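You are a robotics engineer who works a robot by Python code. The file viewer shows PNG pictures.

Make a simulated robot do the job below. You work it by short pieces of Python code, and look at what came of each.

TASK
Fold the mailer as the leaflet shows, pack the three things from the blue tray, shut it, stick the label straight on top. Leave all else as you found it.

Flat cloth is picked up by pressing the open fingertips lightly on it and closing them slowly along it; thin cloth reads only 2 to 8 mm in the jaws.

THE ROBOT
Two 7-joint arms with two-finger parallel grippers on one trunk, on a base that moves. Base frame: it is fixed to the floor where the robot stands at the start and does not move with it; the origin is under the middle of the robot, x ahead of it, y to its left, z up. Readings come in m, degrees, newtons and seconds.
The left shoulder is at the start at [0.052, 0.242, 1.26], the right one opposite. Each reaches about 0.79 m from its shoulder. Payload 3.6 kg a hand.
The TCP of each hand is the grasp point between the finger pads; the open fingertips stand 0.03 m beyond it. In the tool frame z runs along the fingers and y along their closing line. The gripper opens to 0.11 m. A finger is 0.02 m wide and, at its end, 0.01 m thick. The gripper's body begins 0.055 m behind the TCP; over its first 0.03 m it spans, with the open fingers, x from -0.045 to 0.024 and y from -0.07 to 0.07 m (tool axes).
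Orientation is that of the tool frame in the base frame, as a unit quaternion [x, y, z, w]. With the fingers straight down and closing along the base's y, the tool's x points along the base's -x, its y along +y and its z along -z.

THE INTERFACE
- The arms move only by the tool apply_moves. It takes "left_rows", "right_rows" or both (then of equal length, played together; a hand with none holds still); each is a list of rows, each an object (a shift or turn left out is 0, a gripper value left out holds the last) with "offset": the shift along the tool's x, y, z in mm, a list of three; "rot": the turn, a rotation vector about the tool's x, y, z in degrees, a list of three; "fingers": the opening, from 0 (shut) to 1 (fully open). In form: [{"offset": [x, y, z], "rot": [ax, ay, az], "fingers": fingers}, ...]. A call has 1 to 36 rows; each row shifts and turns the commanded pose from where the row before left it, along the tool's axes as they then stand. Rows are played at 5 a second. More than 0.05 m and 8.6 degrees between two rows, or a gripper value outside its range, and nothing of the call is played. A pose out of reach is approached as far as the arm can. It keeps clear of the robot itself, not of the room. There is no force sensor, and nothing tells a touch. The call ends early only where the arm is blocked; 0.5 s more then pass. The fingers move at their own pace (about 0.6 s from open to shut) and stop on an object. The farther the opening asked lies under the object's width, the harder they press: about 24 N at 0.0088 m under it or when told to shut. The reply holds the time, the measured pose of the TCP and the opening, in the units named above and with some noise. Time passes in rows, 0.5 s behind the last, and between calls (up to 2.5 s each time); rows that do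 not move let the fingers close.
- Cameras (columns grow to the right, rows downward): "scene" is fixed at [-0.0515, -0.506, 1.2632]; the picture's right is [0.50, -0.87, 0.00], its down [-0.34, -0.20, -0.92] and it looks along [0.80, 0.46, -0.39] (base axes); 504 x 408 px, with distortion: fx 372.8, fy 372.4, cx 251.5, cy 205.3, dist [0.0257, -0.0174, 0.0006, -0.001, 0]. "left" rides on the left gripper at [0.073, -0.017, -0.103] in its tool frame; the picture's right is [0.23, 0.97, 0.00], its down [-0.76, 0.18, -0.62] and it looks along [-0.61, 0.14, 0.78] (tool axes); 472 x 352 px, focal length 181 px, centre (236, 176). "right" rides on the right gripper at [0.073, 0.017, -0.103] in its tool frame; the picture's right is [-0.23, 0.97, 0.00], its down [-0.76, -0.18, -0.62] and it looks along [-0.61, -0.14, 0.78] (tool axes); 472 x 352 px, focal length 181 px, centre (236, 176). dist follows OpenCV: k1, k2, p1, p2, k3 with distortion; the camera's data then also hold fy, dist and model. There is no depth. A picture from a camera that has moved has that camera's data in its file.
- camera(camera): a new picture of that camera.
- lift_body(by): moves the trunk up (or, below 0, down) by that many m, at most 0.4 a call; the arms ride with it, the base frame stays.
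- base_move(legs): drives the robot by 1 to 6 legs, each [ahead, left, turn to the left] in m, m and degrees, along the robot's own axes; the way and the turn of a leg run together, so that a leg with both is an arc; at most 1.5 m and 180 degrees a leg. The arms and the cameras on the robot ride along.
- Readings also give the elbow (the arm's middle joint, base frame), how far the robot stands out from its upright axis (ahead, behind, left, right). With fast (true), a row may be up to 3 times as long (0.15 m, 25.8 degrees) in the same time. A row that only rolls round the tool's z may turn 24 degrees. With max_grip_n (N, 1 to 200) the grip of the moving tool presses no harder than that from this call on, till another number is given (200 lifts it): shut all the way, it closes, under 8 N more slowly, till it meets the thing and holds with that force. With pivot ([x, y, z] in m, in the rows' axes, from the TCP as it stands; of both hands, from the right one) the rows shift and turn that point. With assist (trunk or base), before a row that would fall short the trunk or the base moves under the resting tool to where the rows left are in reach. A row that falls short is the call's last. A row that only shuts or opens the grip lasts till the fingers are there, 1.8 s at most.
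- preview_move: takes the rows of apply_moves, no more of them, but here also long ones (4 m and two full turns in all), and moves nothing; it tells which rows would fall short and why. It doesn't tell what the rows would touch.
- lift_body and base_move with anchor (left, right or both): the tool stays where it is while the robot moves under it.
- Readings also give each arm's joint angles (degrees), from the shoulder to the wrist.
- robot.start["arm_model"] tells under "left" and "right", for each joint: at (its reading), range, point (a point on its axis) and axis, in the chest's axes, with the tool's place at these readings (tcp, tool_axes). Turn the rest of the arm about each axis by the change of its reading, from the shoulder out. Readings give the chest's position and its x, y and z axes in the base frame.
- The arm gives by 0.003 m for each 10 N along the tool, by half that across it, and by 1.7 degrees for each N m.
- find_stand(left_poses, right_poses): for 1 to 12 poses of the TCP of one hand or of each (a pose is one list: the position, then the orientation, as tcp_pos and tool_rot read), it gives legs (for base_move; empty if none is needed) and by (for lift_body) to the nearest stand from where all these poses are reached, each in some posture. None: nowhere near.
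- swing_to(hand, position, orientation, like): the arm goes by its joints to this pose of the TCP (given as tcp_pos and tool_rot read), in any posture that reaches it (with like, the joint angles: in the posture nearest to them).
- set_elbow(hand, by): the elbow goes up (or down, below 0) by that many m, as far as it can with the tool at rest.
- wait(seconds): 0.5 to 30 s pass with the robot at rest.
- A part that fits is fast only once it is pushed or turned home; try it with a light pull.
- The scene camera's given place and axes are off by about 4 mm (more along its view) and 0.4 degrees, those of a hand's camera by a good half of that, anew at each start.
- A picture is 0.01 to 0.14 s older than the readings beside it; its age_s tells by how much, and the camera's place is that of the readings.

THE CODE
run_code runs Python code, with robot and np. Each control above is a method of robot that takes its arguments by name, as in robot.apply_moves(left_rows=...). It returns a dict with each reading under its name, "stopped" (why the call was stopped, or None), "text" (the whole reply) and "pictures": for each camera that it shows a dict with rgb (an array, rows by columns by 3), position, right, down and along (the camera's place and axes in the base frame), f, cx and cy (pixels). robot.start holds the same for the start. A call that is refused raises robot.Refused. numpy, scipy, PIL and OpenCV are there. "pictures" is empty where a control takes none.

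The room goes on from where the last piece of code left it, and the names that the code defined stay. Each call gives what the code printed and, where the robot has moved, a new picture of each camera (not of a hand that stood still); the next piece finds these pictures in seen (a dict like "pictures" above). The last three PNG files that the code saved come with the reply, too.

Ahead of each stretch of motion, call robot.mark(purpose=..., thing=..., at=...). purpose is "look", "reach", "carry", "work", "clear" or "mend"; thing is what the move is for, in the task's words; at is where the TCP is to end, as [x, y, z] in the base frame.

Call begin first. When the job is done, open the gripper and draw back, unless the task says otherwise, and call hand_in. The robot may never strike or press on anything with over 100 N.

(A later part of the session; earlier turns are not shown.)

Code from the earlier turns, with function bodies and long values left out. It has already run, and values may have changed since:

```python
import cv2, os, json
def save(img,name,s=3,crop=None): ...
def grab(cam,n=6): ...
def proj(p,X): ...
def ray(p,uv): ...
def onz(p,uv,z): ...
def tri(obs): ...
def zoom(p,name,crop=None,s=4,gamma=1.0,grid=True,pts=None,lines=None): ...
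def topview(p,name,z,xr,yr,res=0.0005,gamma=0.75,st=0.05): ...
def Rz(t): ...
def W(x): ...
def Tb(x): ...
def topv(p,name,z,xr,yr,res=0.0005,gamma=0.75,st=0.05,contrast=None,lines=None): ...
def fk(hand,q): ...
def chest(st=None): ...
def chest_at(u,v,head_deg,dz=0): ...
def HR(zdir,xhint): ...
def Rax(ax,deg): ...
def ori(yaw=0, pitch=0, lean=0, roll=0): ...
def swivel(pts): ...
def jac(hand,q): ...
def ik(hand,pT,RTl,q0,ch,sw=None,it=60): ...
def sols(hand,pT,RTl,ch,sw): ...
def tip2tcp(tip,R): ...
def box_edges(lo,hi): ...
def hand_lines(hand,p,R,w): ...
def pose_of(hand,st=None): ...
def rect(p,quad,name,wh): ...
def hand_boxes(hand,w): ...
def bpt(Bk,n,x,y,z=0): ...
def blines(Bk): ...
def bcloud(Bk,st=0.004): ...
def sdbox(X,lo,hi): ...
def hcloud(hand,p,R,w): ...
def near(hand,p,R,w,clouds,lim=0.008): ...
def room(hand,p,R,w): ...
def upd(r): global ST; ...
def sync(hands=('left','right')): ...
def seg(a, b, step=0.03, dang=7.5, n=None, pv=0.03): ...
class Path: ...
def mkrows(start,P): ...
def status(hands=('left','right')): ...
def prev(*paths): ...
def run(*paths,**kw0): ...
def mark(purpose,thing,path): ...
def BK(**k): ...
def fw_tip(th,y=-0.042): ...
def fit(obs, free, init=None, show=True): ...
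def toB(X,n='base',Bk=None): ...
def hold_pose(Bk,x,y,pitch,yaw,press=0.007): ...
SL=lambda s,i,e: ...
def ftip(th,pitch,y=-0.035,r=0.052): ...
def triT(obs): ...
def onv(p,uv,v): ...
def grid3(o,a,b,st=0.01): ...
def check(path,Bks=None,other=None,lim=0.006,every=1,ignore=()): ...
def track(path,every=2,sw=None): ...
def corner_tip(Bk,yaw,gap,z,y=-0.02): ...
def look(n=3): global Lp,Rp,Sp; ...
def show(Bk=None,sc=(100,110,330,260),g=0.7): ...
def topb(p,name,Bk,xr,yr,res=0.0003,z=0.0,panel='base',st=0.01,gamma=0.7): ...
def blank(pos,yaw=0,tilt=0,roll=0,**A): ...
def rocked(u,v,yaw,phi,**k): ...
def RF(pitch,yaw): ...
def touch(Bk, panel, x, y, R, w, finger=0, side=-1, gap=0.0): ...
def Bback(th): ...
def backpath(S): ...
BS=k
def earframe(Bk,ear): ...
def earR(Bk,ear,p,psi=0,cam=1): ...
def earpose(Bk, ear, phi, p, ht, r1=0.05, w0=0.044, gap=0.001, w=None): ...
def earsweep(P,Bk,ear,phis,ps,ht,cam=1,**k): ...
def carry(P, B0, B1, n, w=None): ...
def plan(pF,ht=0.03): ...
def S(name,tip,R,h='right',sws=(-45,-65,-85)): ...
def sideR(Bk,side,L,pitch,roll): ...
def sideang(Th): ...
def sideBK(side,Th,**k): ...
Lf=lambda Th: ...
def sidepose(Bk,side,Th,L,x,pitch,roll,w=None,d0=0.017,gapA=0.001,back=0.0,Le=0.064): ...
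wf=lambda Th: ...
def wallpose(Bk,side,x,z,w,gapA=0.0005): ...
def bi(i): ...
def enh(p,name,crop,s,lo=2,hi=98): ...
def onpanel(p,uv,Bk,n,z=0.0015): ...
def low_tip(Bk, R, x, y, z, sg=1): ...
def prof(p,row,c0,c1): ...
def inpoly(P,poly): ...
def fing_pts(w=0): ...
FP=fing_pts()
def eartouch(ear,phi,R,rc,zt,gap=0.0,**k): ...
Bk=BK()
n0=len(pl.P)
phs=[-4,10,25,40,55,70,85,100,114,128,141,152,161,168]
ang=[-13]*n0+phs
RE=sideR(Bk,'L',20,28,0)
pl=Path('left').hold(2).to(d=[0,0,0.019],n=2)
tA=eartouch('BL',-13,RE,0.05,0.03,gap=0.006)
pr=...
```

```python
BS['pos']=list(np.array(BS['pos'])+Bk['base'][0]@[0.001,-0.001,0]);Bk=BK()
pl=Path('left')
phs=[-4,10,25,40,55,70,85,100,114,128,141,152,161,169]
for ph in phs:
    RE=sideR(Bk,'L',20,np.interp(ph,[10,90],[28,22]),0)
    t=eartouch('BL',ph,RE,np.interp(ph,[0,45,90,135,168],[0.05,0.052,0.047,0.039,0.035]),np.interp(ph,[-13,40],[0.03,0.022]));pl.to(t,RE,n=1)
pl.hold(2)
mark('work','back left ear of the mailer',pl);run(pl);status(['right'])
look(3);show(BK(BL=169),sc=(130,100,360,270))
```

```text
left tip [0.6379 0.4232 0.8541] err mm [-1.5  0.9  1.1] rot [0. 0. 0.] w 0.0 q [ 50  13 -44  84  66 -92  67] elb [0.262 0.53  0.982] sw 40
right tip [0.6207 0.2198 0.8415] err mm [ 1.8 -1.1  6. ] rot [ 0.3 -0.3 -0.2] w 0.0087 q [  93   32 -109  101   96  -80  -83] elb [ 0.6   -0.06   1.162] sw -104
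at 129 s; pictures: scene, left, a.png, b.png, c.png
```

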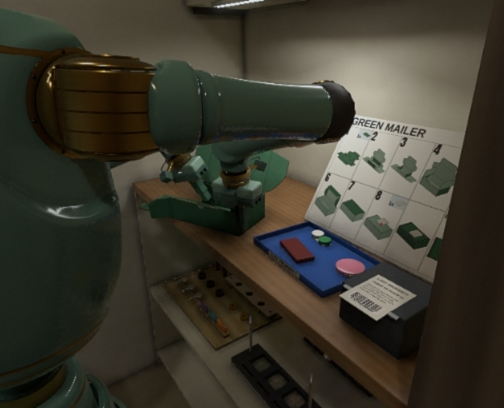

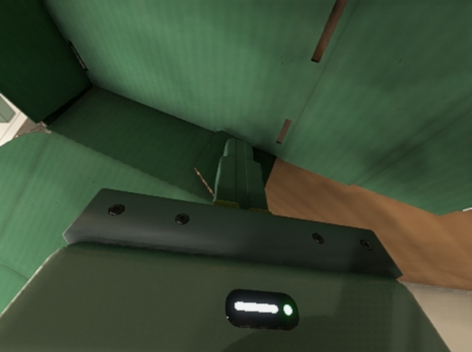

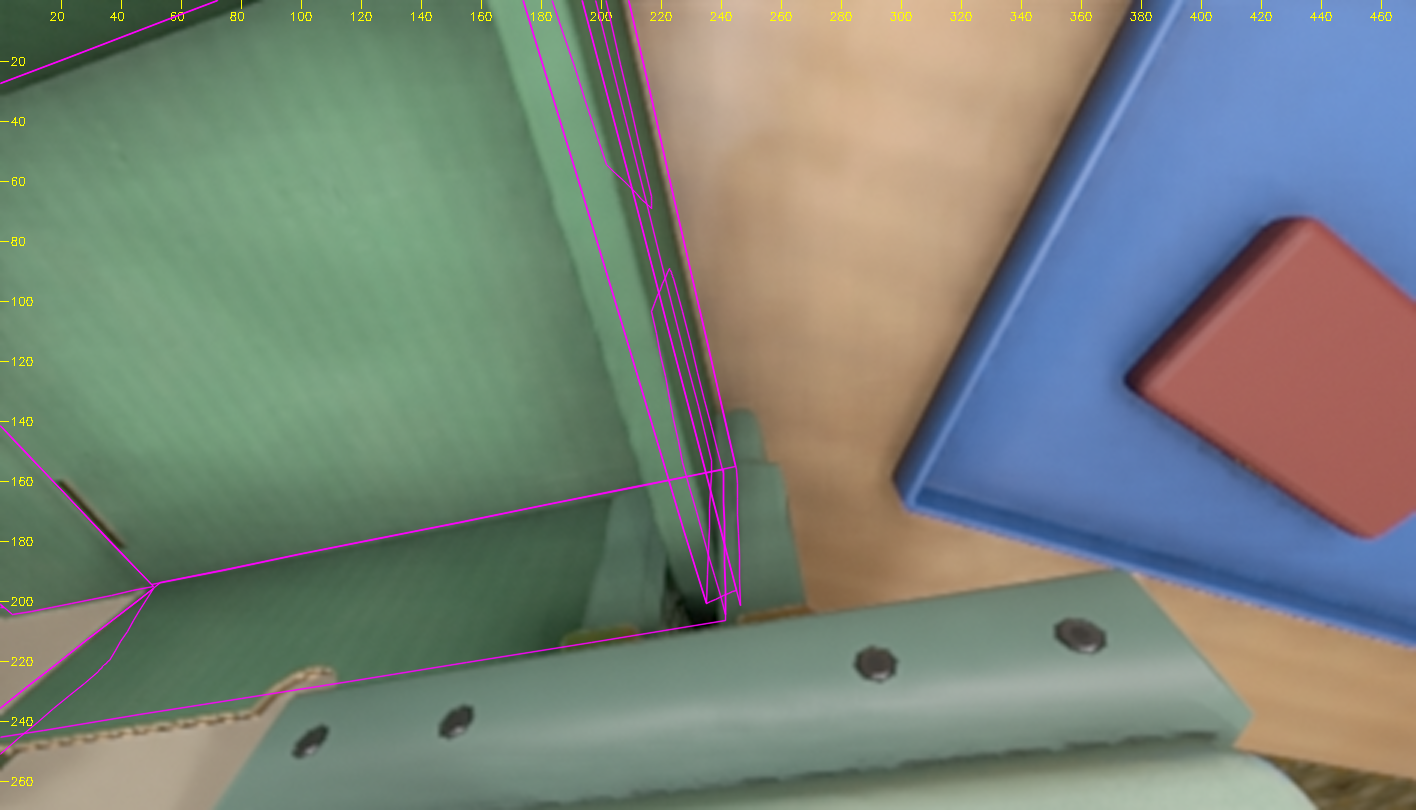

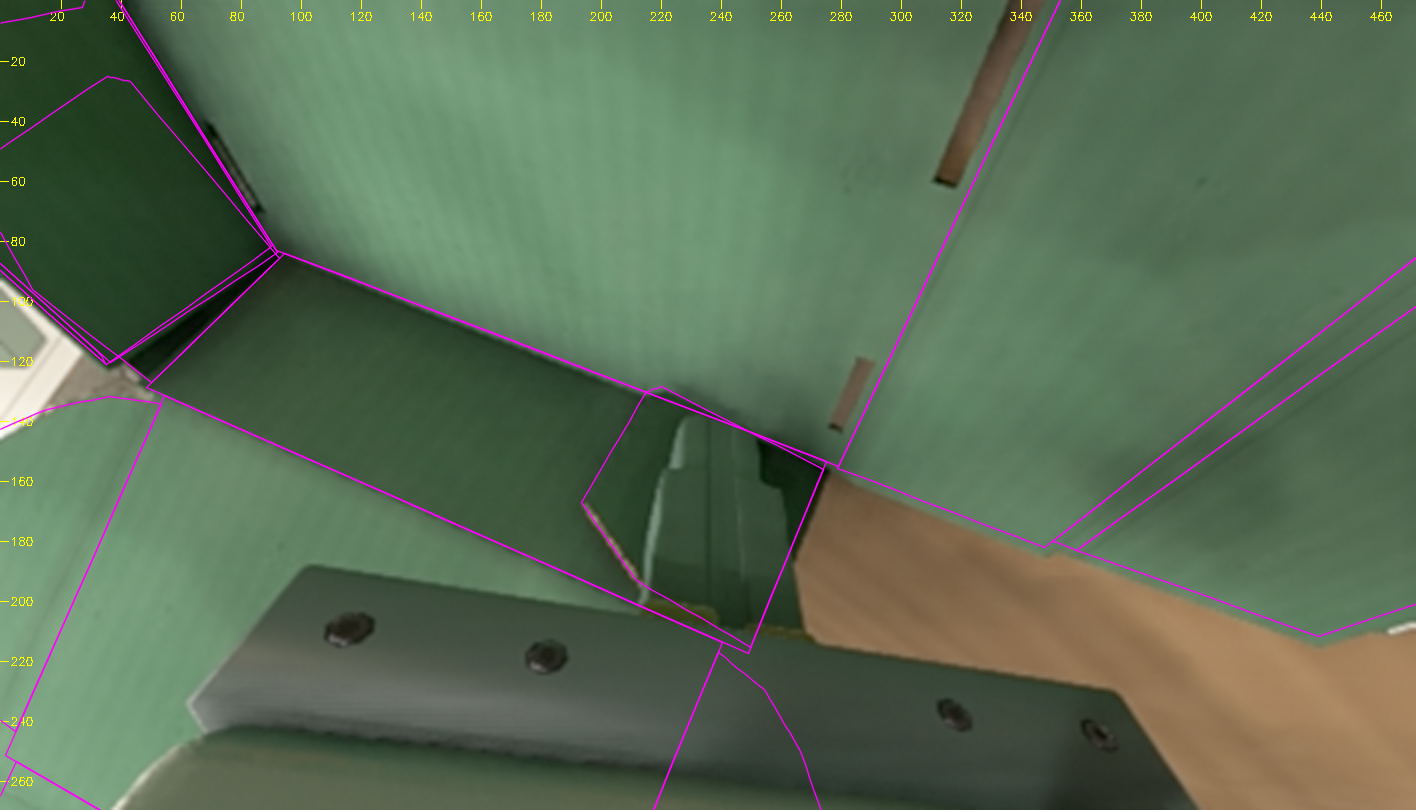

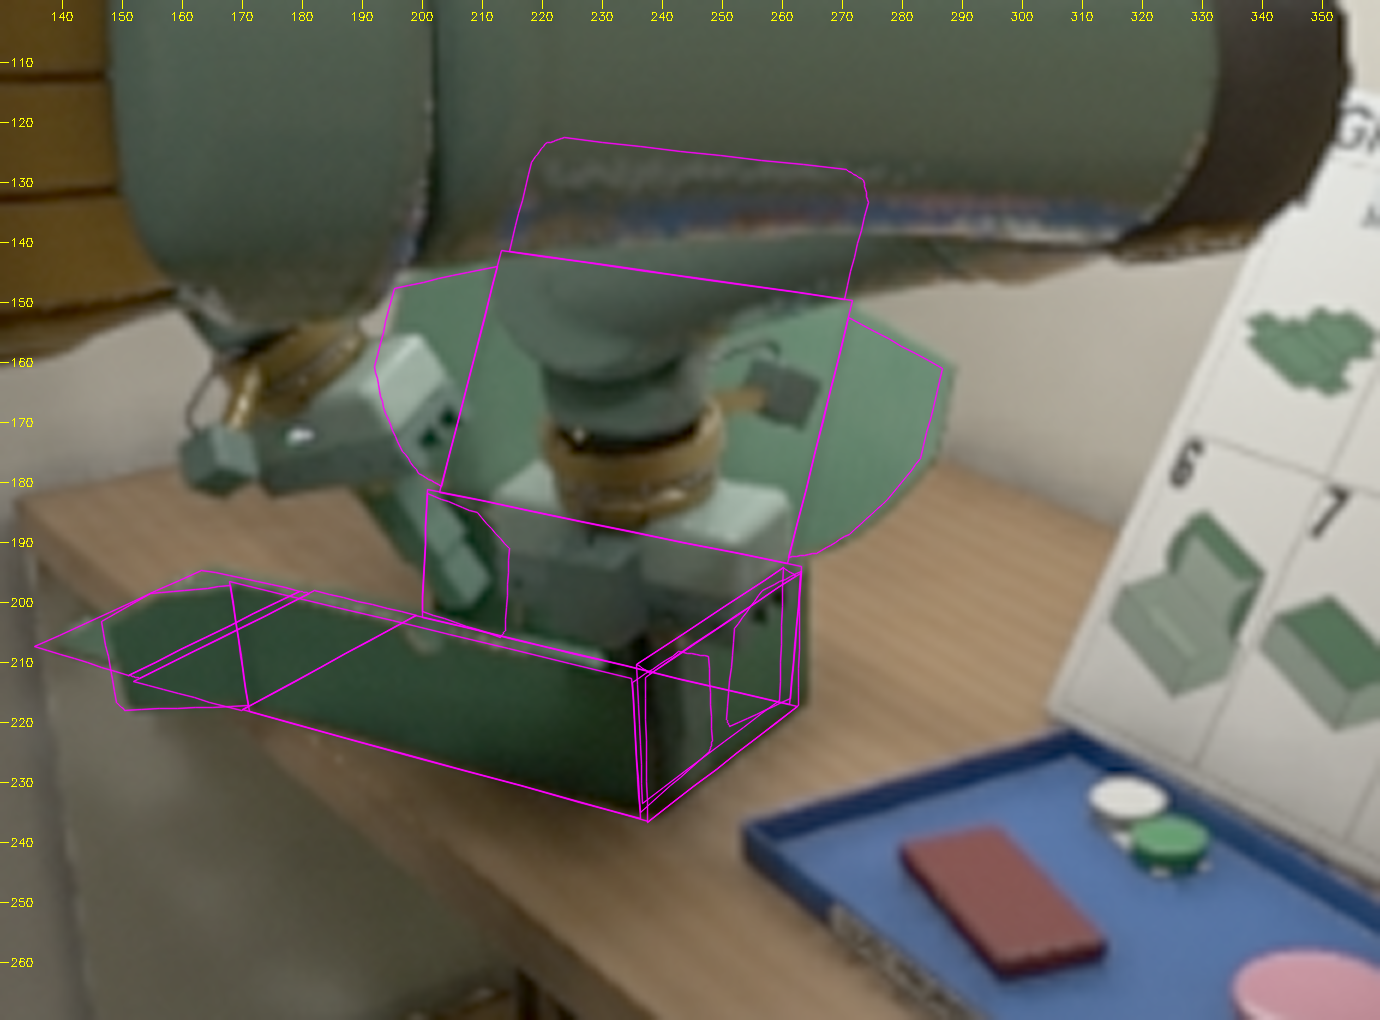

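```python
pl=Path('left').hold(8)
for ph in [148,124,100,80]:
    t=eartouch('BL',ph,RE,np.interp(ph,[0,45,90,135,168],[0.05,0.052,0.047,0.039,0.035]),0.024);pl.to(t,RE,n=1)
RT_=sideR(Bk,'L',4,17,0)
def eartop(ear,r,wall):
    Bq=BK(**{ear:91,ear[0]:wall});sg=-1 if ear in('BL','FR') else 1
    return bpt(Bq,ear,r,sg*np.interp(r,[0,0.036,0.0595],[0.0635,0.061,0.048]))
tt=eartop('BL',0.047,81)+[0,0,0.012]
pl.via([bpt(Bk,'base',0.02,0.13,0.075),tt],RT_,n=5)
check(pl,lambda i:BK(BL=169 if i<8 else [148,124,100,91][min(3,i-8)]),Path('right'),lim=0.005)
mark('reach','top edge of the back left ear',pl);run(pl)
look(4);BS['BL']=91;show(BK(),sc=(130,100,360,270))
```

```text
left 17 {('tipp', 'BL'): (0.9, 0), ('tipm', 'BL'): (0.2, 8), 'table': (16, 0), 'wall': (196, 11)}
left tip [0.6017 0.4419 0.9055] err mm [-0.8  0.9  0.9] rot [ 0.  -0.2  0. ] w 0.0 q [  59   14  -50   90   80 -123   93] elb [0.285 0.543 1.02 ] sw 48
at 133 s; pictures: scene, left, a.png, b.png, c.png
```

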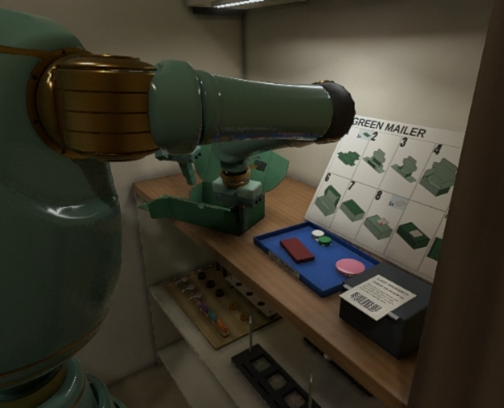

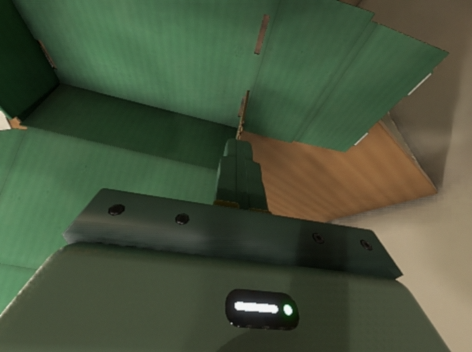

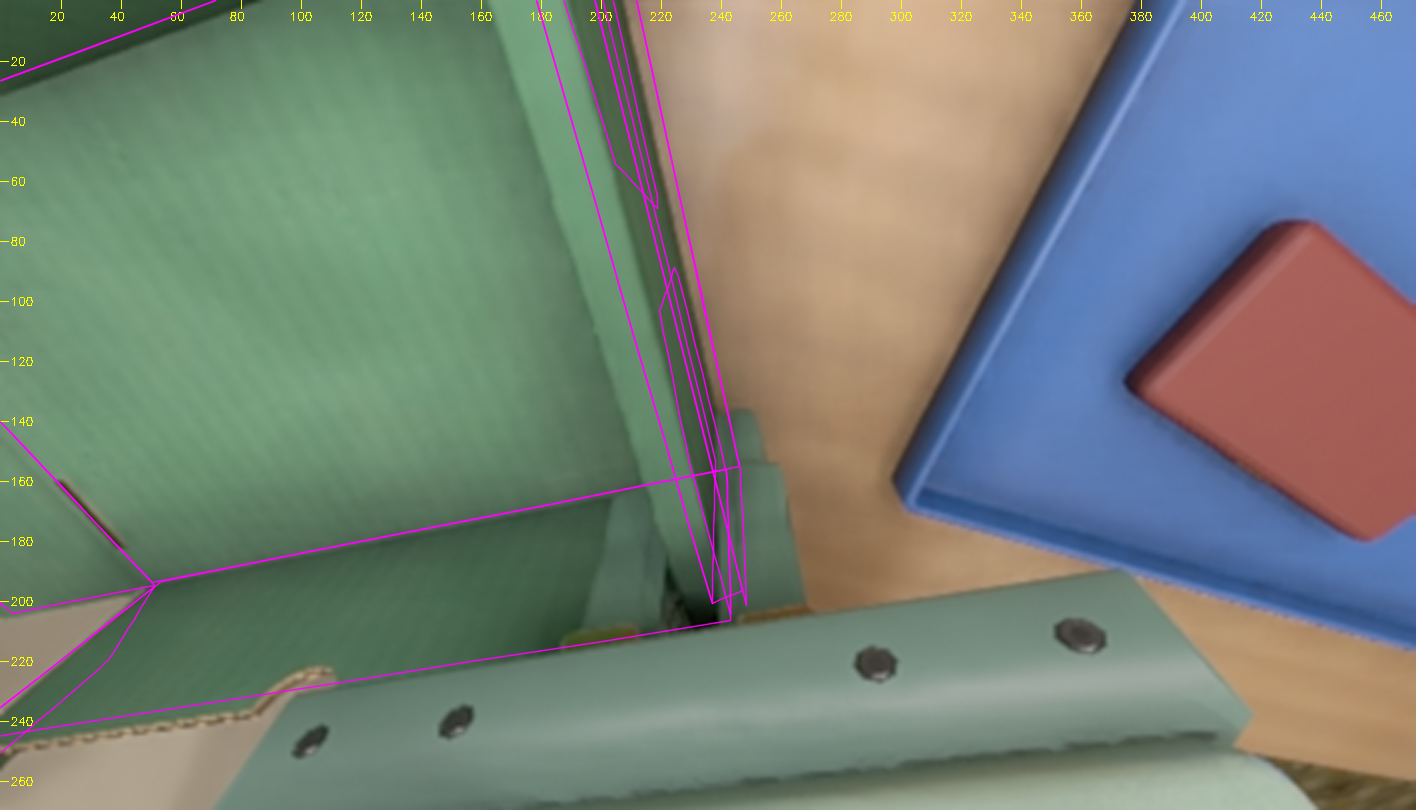

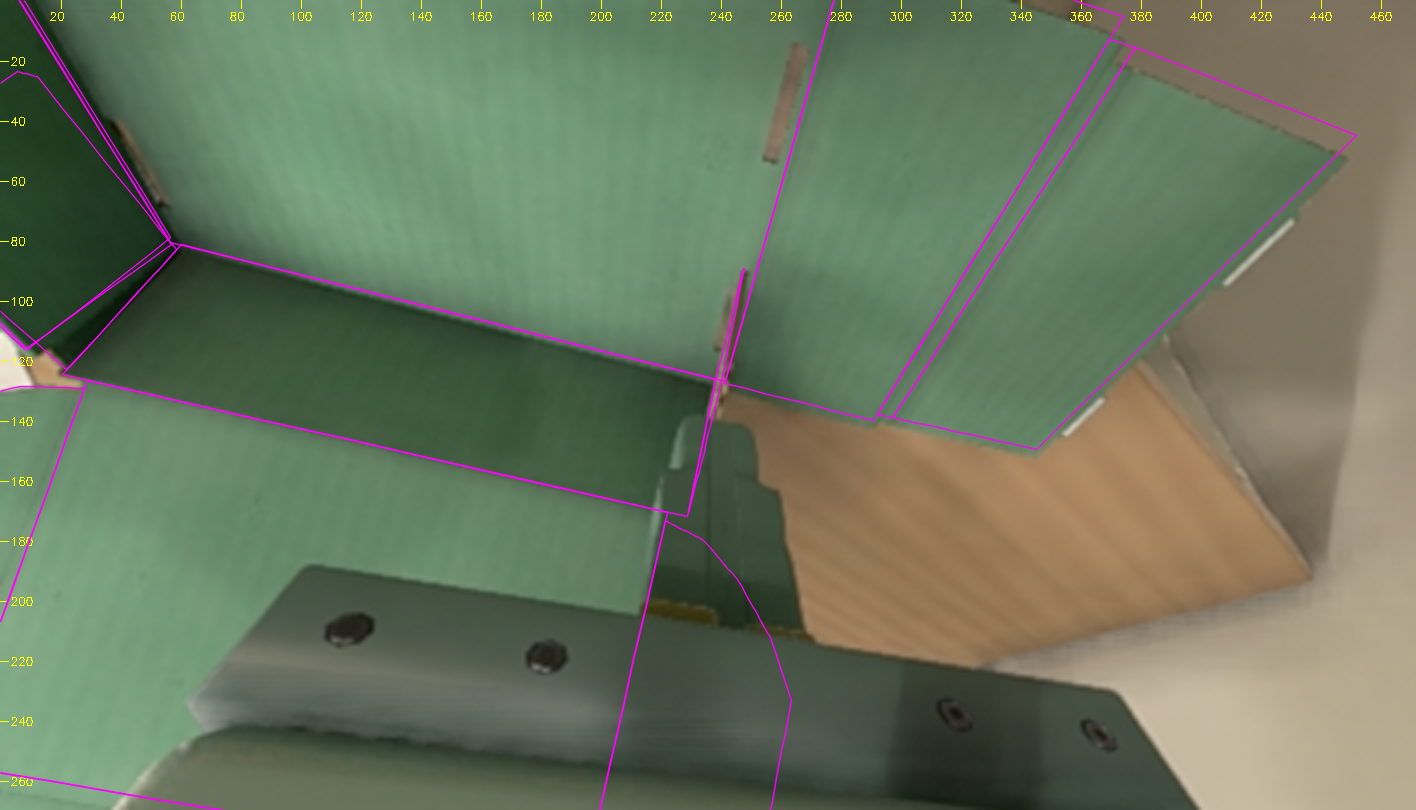

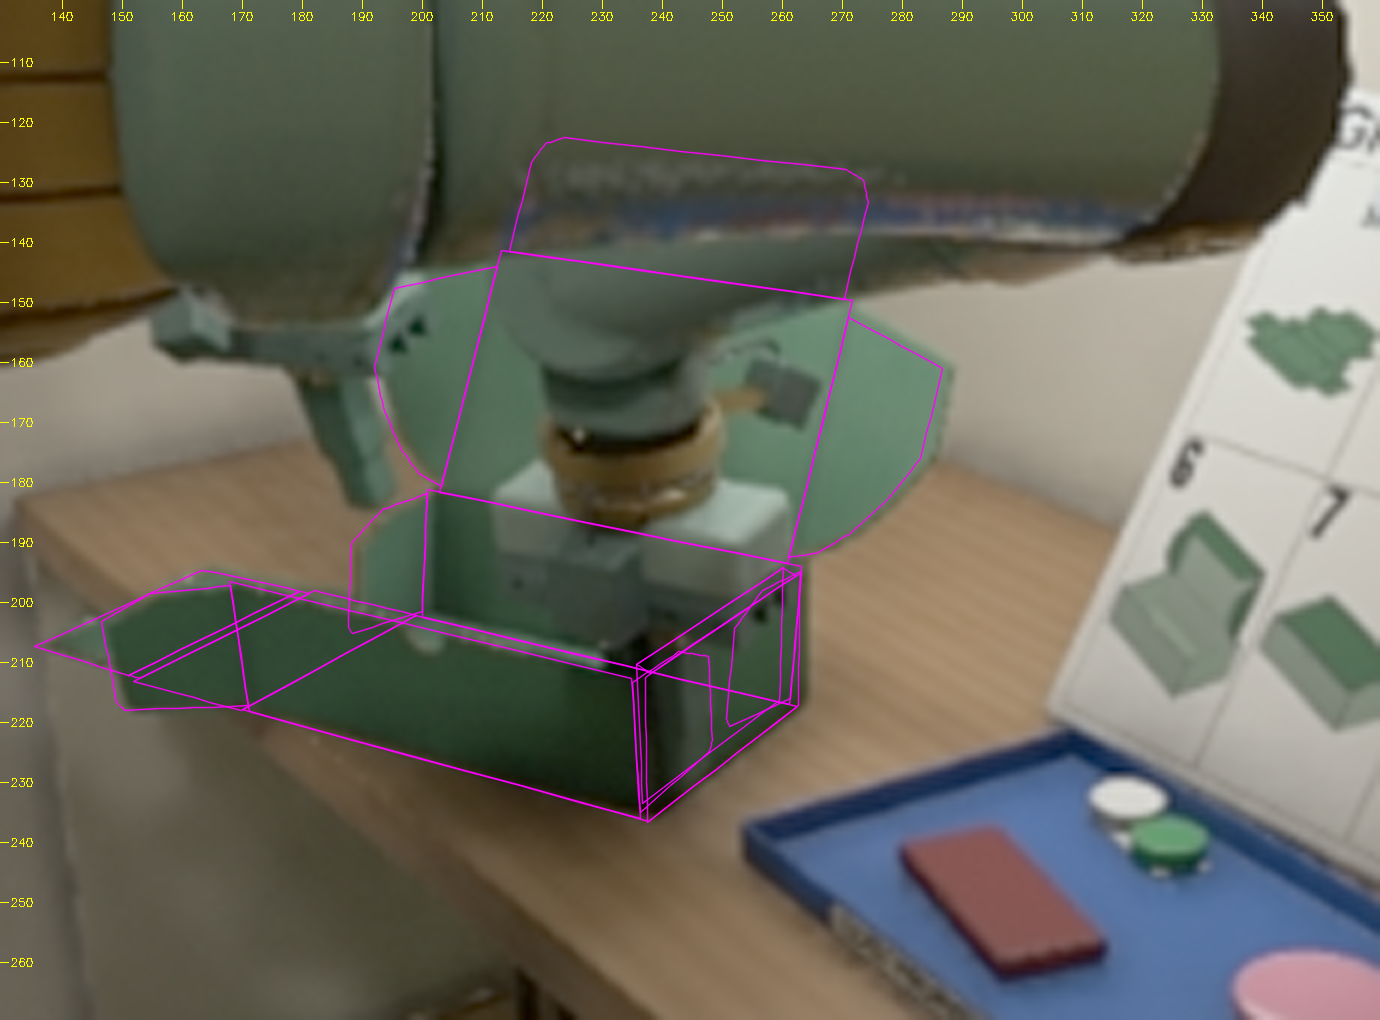

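```python
Lbefore=Lp;Rbefore=Rp
pl=Path('left').to(eartop('BL',0.047,81)+[0,0,-0.001],n=2)
for a,dz in [(84,-0.003),(87,-0.004),(90,-0.004),(91.5,-0.004)]: pl.to(eartop('BL',0.047,a)+[0,0,dz],n=1)
pl.hold(2)
pr=Path('right').hold(1)
mark('work','back wall of the mailer, by its left ear',pl);run(pl,pr,max_grip_n=7)
look(8);show(BK(B=90),sc=(130,100,360,270));zoom(Lp,'c.png',(0,0,110,130),9,0.4)
```

```text
left tip [0.5931 0.4369 0.8889] err mm [0.2 0.5 8.2] rot [ 0.3 -1.   0. ] w 0.0 q [  56   15  -51   93   77 -120   93] elb [0.276 0.545 1.009] sw 48
right tip [0.6204 0.2201 0.8391] err mm [ 1.5 -0.8  3.6] rot [ 0.3 -0.4  0. ] w 0.0089 q [  92   32 -109  101   96  -79  -83] elb [ 0.597 -0.062  1.164] sw -104
at 135 s; pictures: scene, right, left, a.png, b.png, c.png
```

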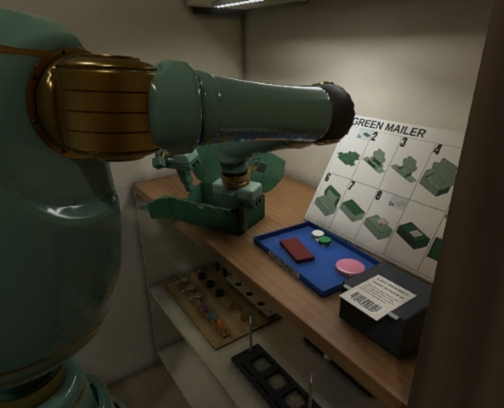

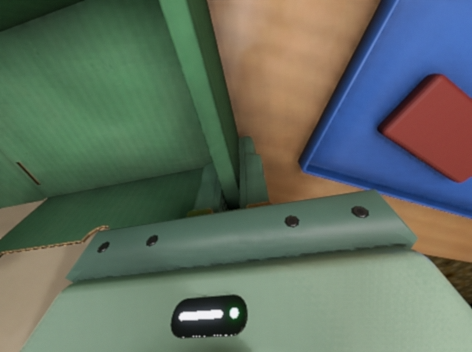

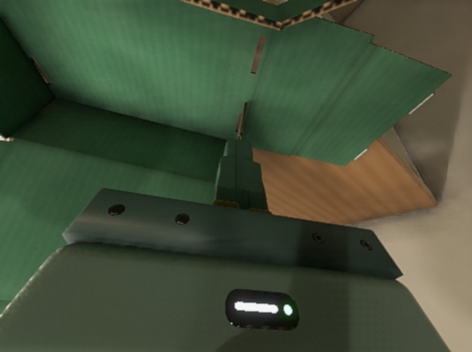

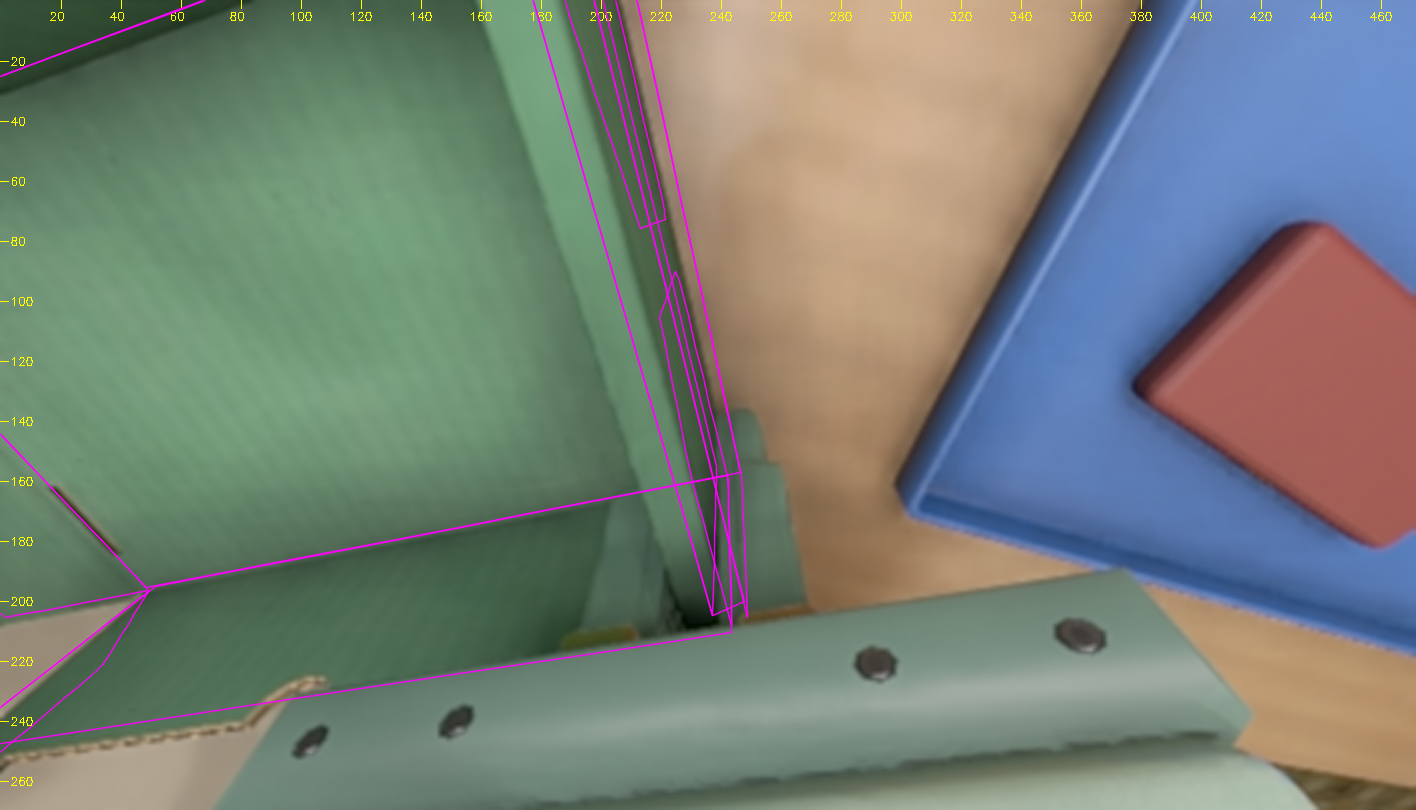

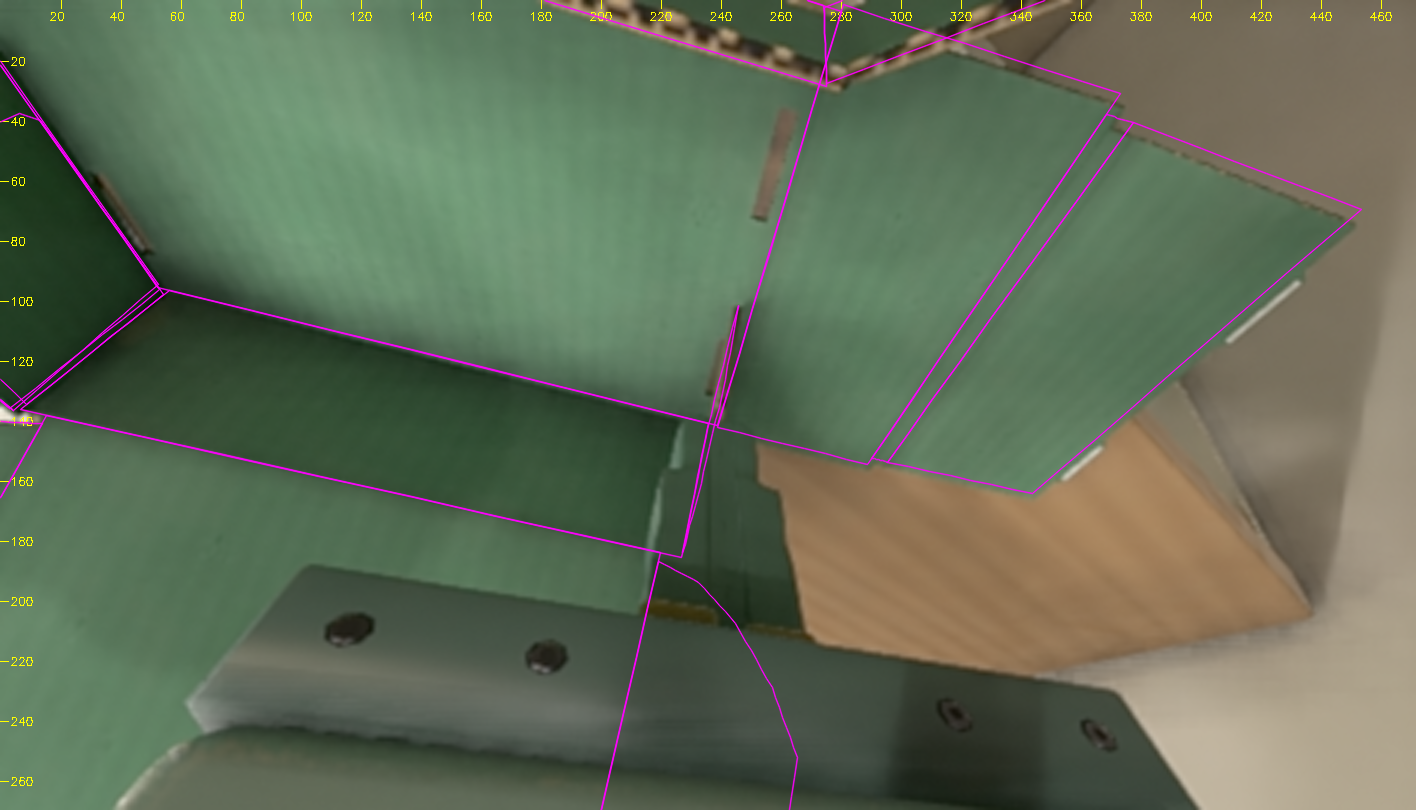

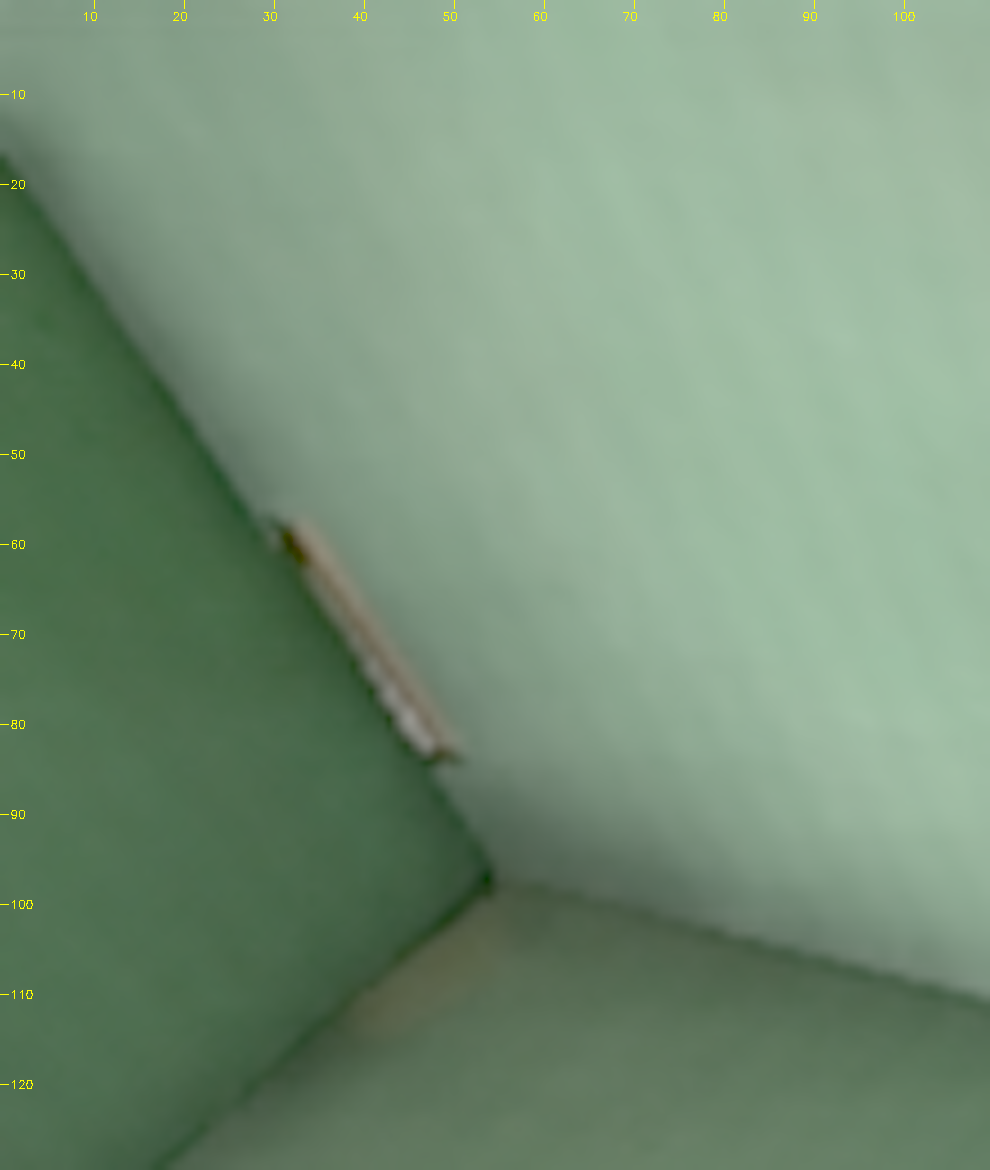

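```python
look(16)
def slotlines(Bk,side):
    sg=-1 if side=='R' else 1;L=[]
    for s in (-1,1):
        L.append(W(np.array([bpt(Bk,'base',s*x,sg*y,0.0015) for x,y in [(0.021,0.0997),(0.047,0.0997),(0.047,0.1047),(0.021,0.1047),(0.021,0.0997)]])))
        L.append(W(np.array([bpt(Bk,'I'+side,x,s*y,-0.0015) for x,y in [(0.064,0.059),(0.064,0.046),(0.067,0.045),(0.067,0.023),(0.064,0.022),(0.064,0)]])))
    return L
zoom(Lp,'a.png',(15,45,70,105),18,0.4);zoom(Lbefore,'b.png',(20,28,75,88),18,0.4)
zoom(Lp,'c.png',(15,45,70,105),18,0.4,lines=slotlines(BK(PR=67,IR=113),'R'))
```

```text
at 135 s; pictures: a.png, b.png, c.png
```

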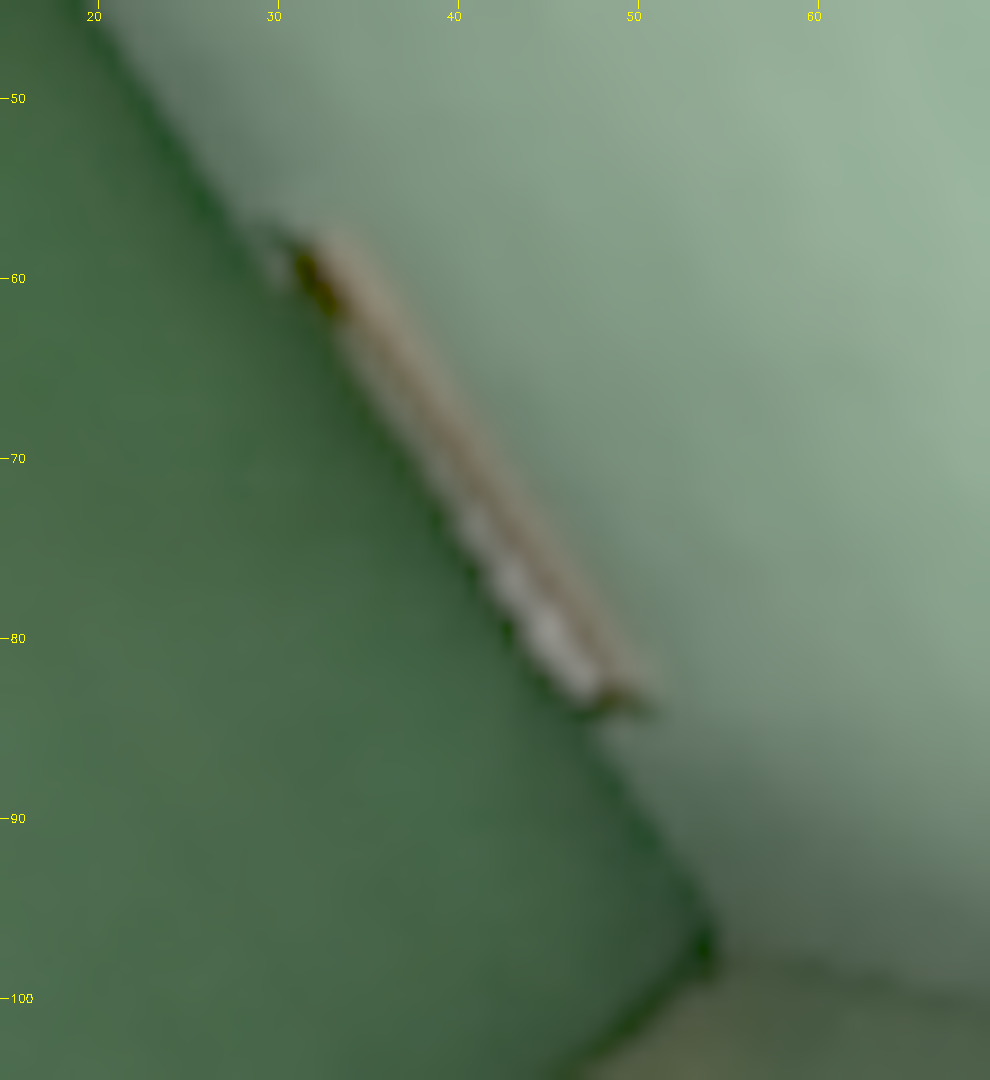

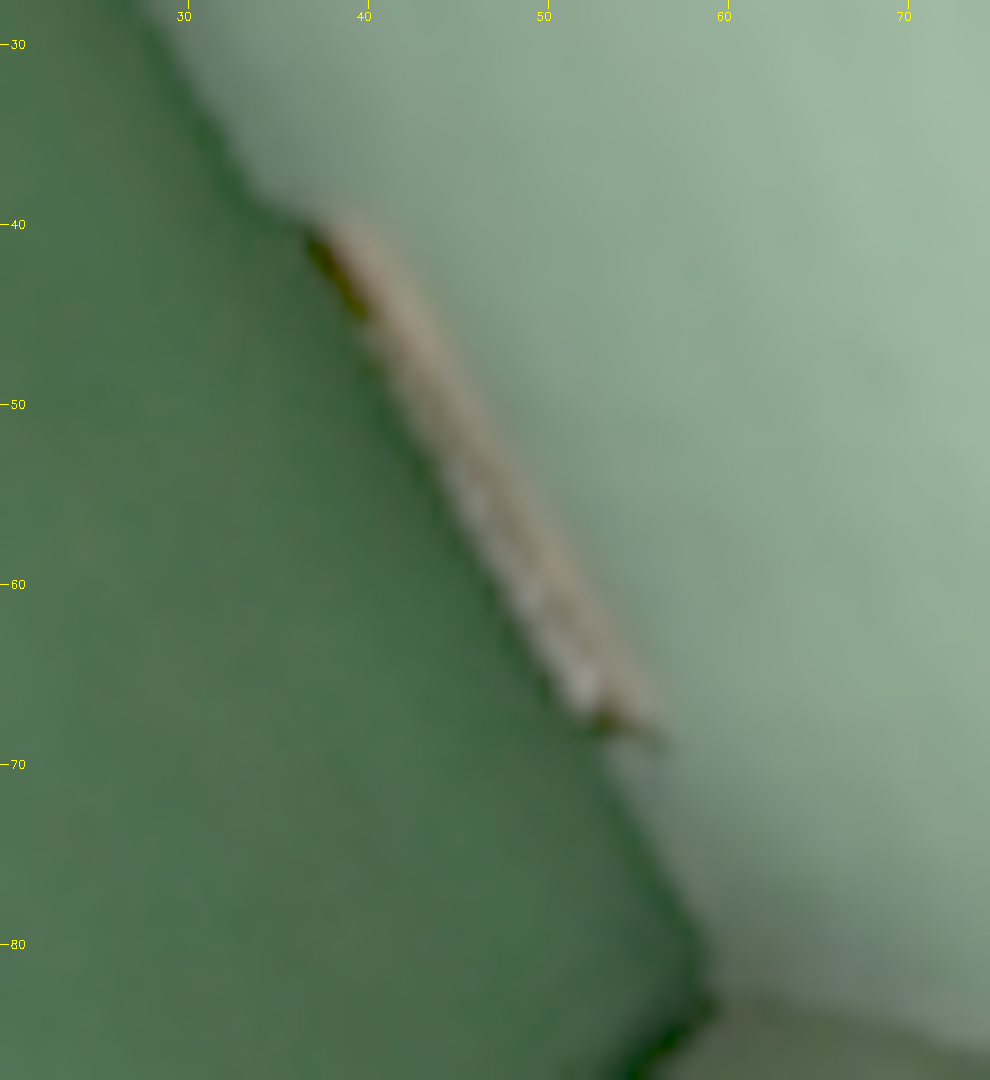

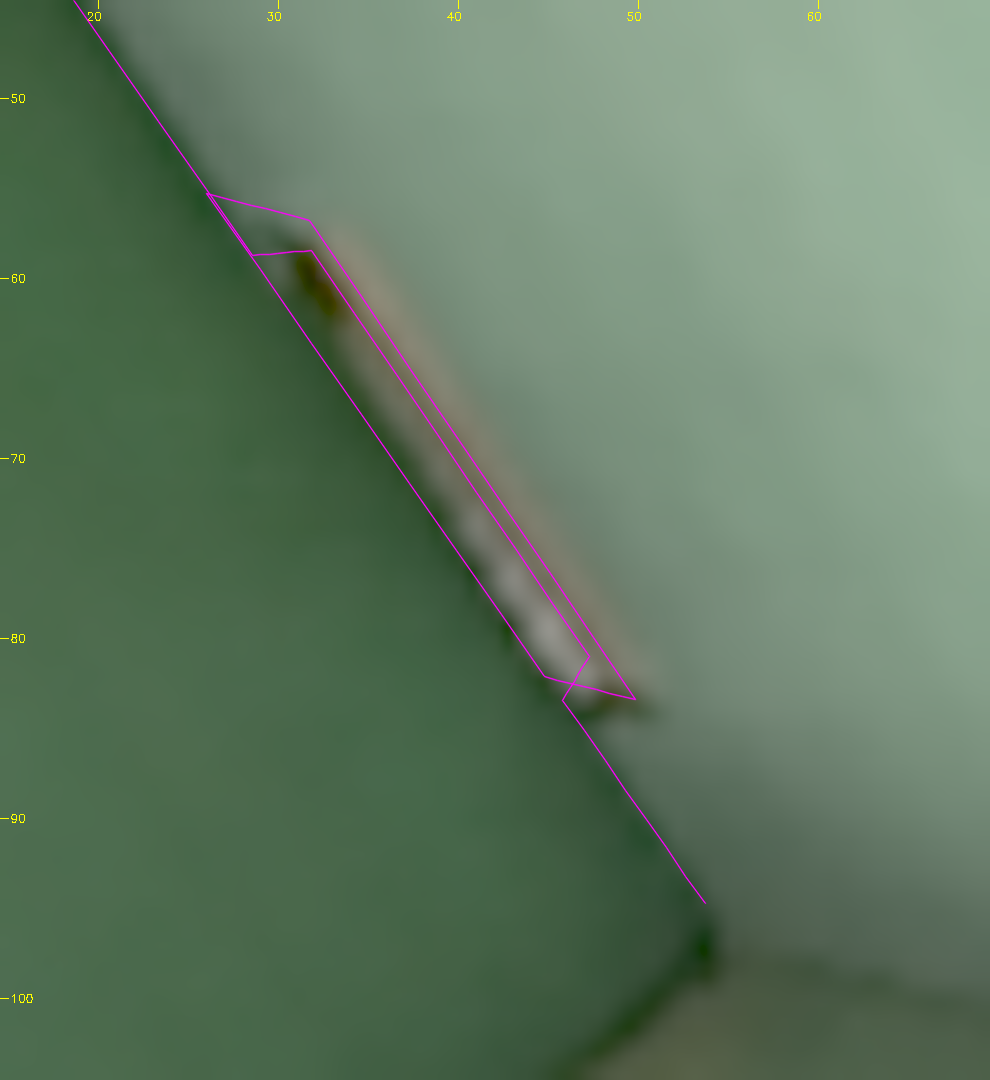

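```python
Lbefore=Lp
pr=Path('right').hold(2).to(d=[0,0,-0.008],n=3).hold(1)
mark('work','tabs of the right side wall',pr);run(pr,max_grip_n=15)
look(12);zoom(Lp,'a.png',(15,45,70,105),18,0.4);zoom(Rp,'b.png',(130,0,290,215),5,0.6)
```

```text
right tip [0.6194 0.2204 0.8352] err mm [ 0.5 -0.5  7.7] rot [ 0.3 -0.6 -0.1] w 0.009 q [  92   32 -109  100   95  -79  -83] elb [ 0.598 -0.06   1.163] sw -104
at 136 s; pictures: scene, right, a.png, b.png
```

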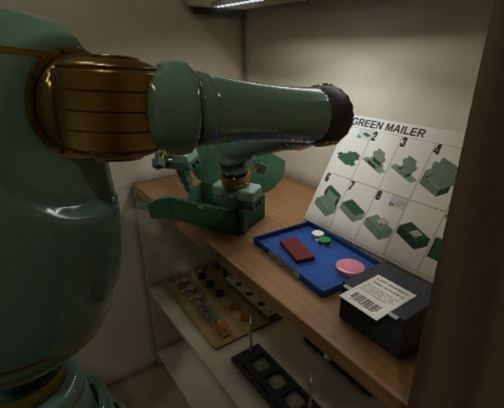

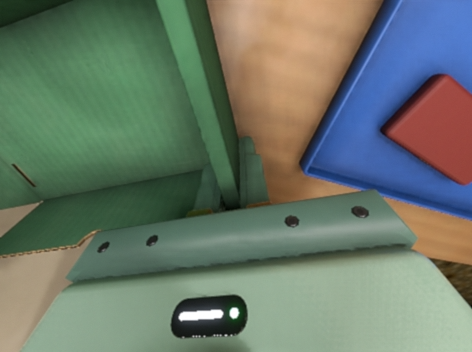

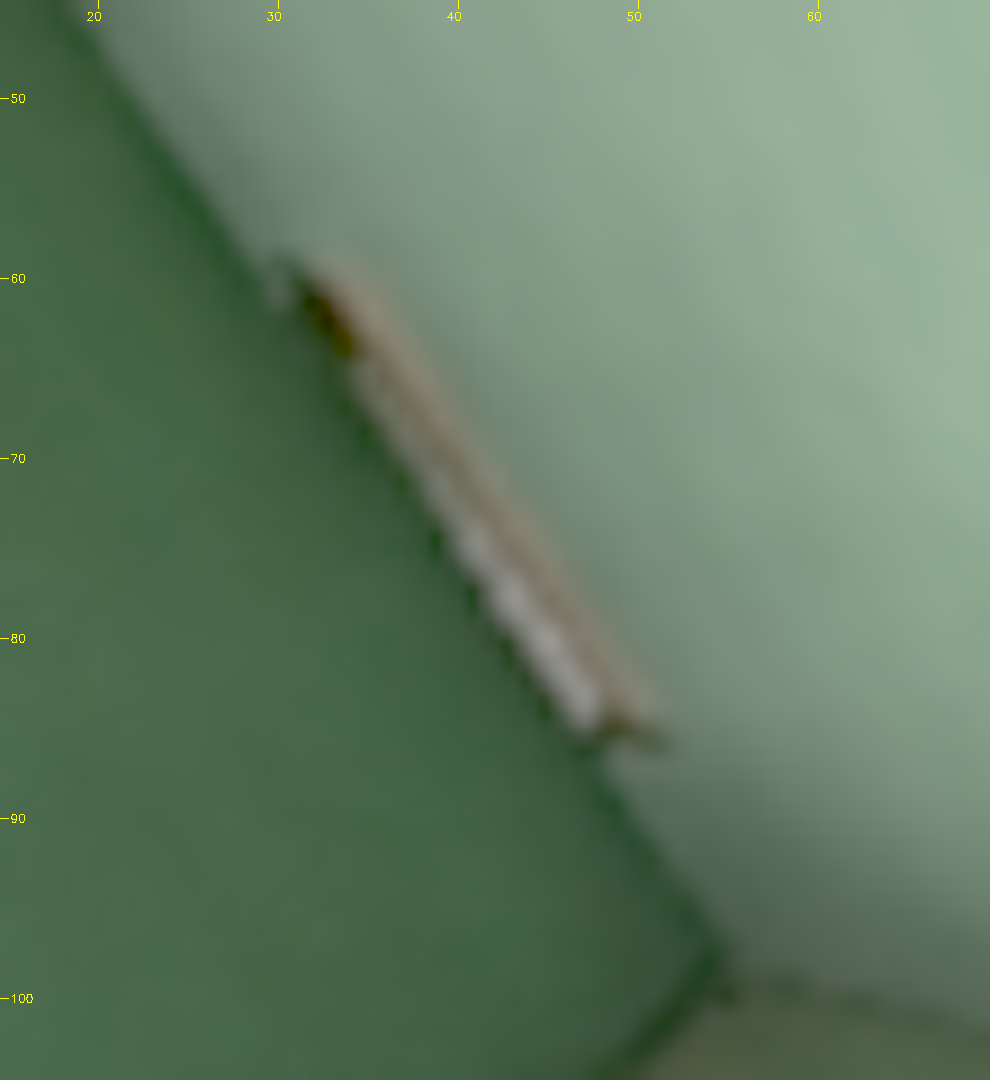

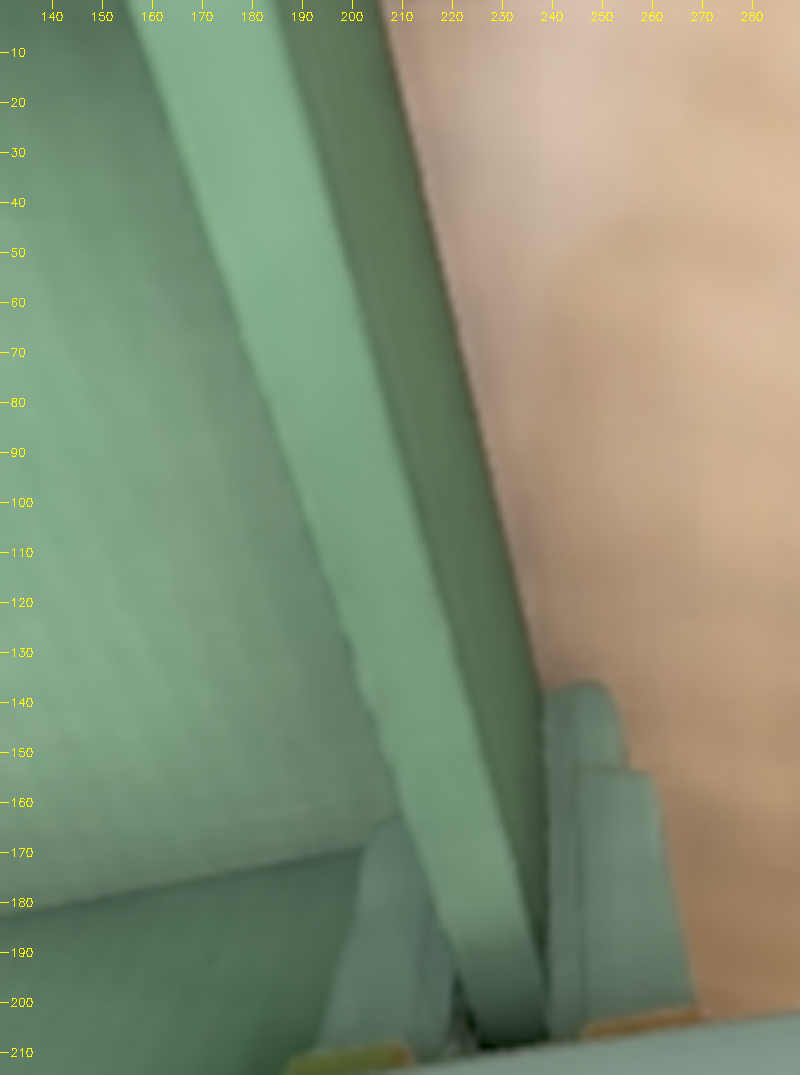

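```python
Lbefore=Lp
pr=Path('right').to(d=[0,0,0.006],w=0.016,n=1).to(d=[0,0,0.006],n=1).hold(2)
mark('work','tabs of the right side wall',pr);run(pr,max_grip_n=200)
look(12);zoom(Lp,'a.png',(15,45,70,105),18,0.4);zoom(Rp,'b.png',(130,0,290,215),5,0.6)
```

```text
right tip [0.6179 0.2197 0.84  ] err mm [-1.  -1.2  0.5] rot [ 0.2 -0.2  0.1] w 0.016 q [  92   32 -109  101   96  -80  -83] elb [ 0.599 -0.061  1.163] sw -104
at 138 s; pictures: scene, right, a.png, b.png
```

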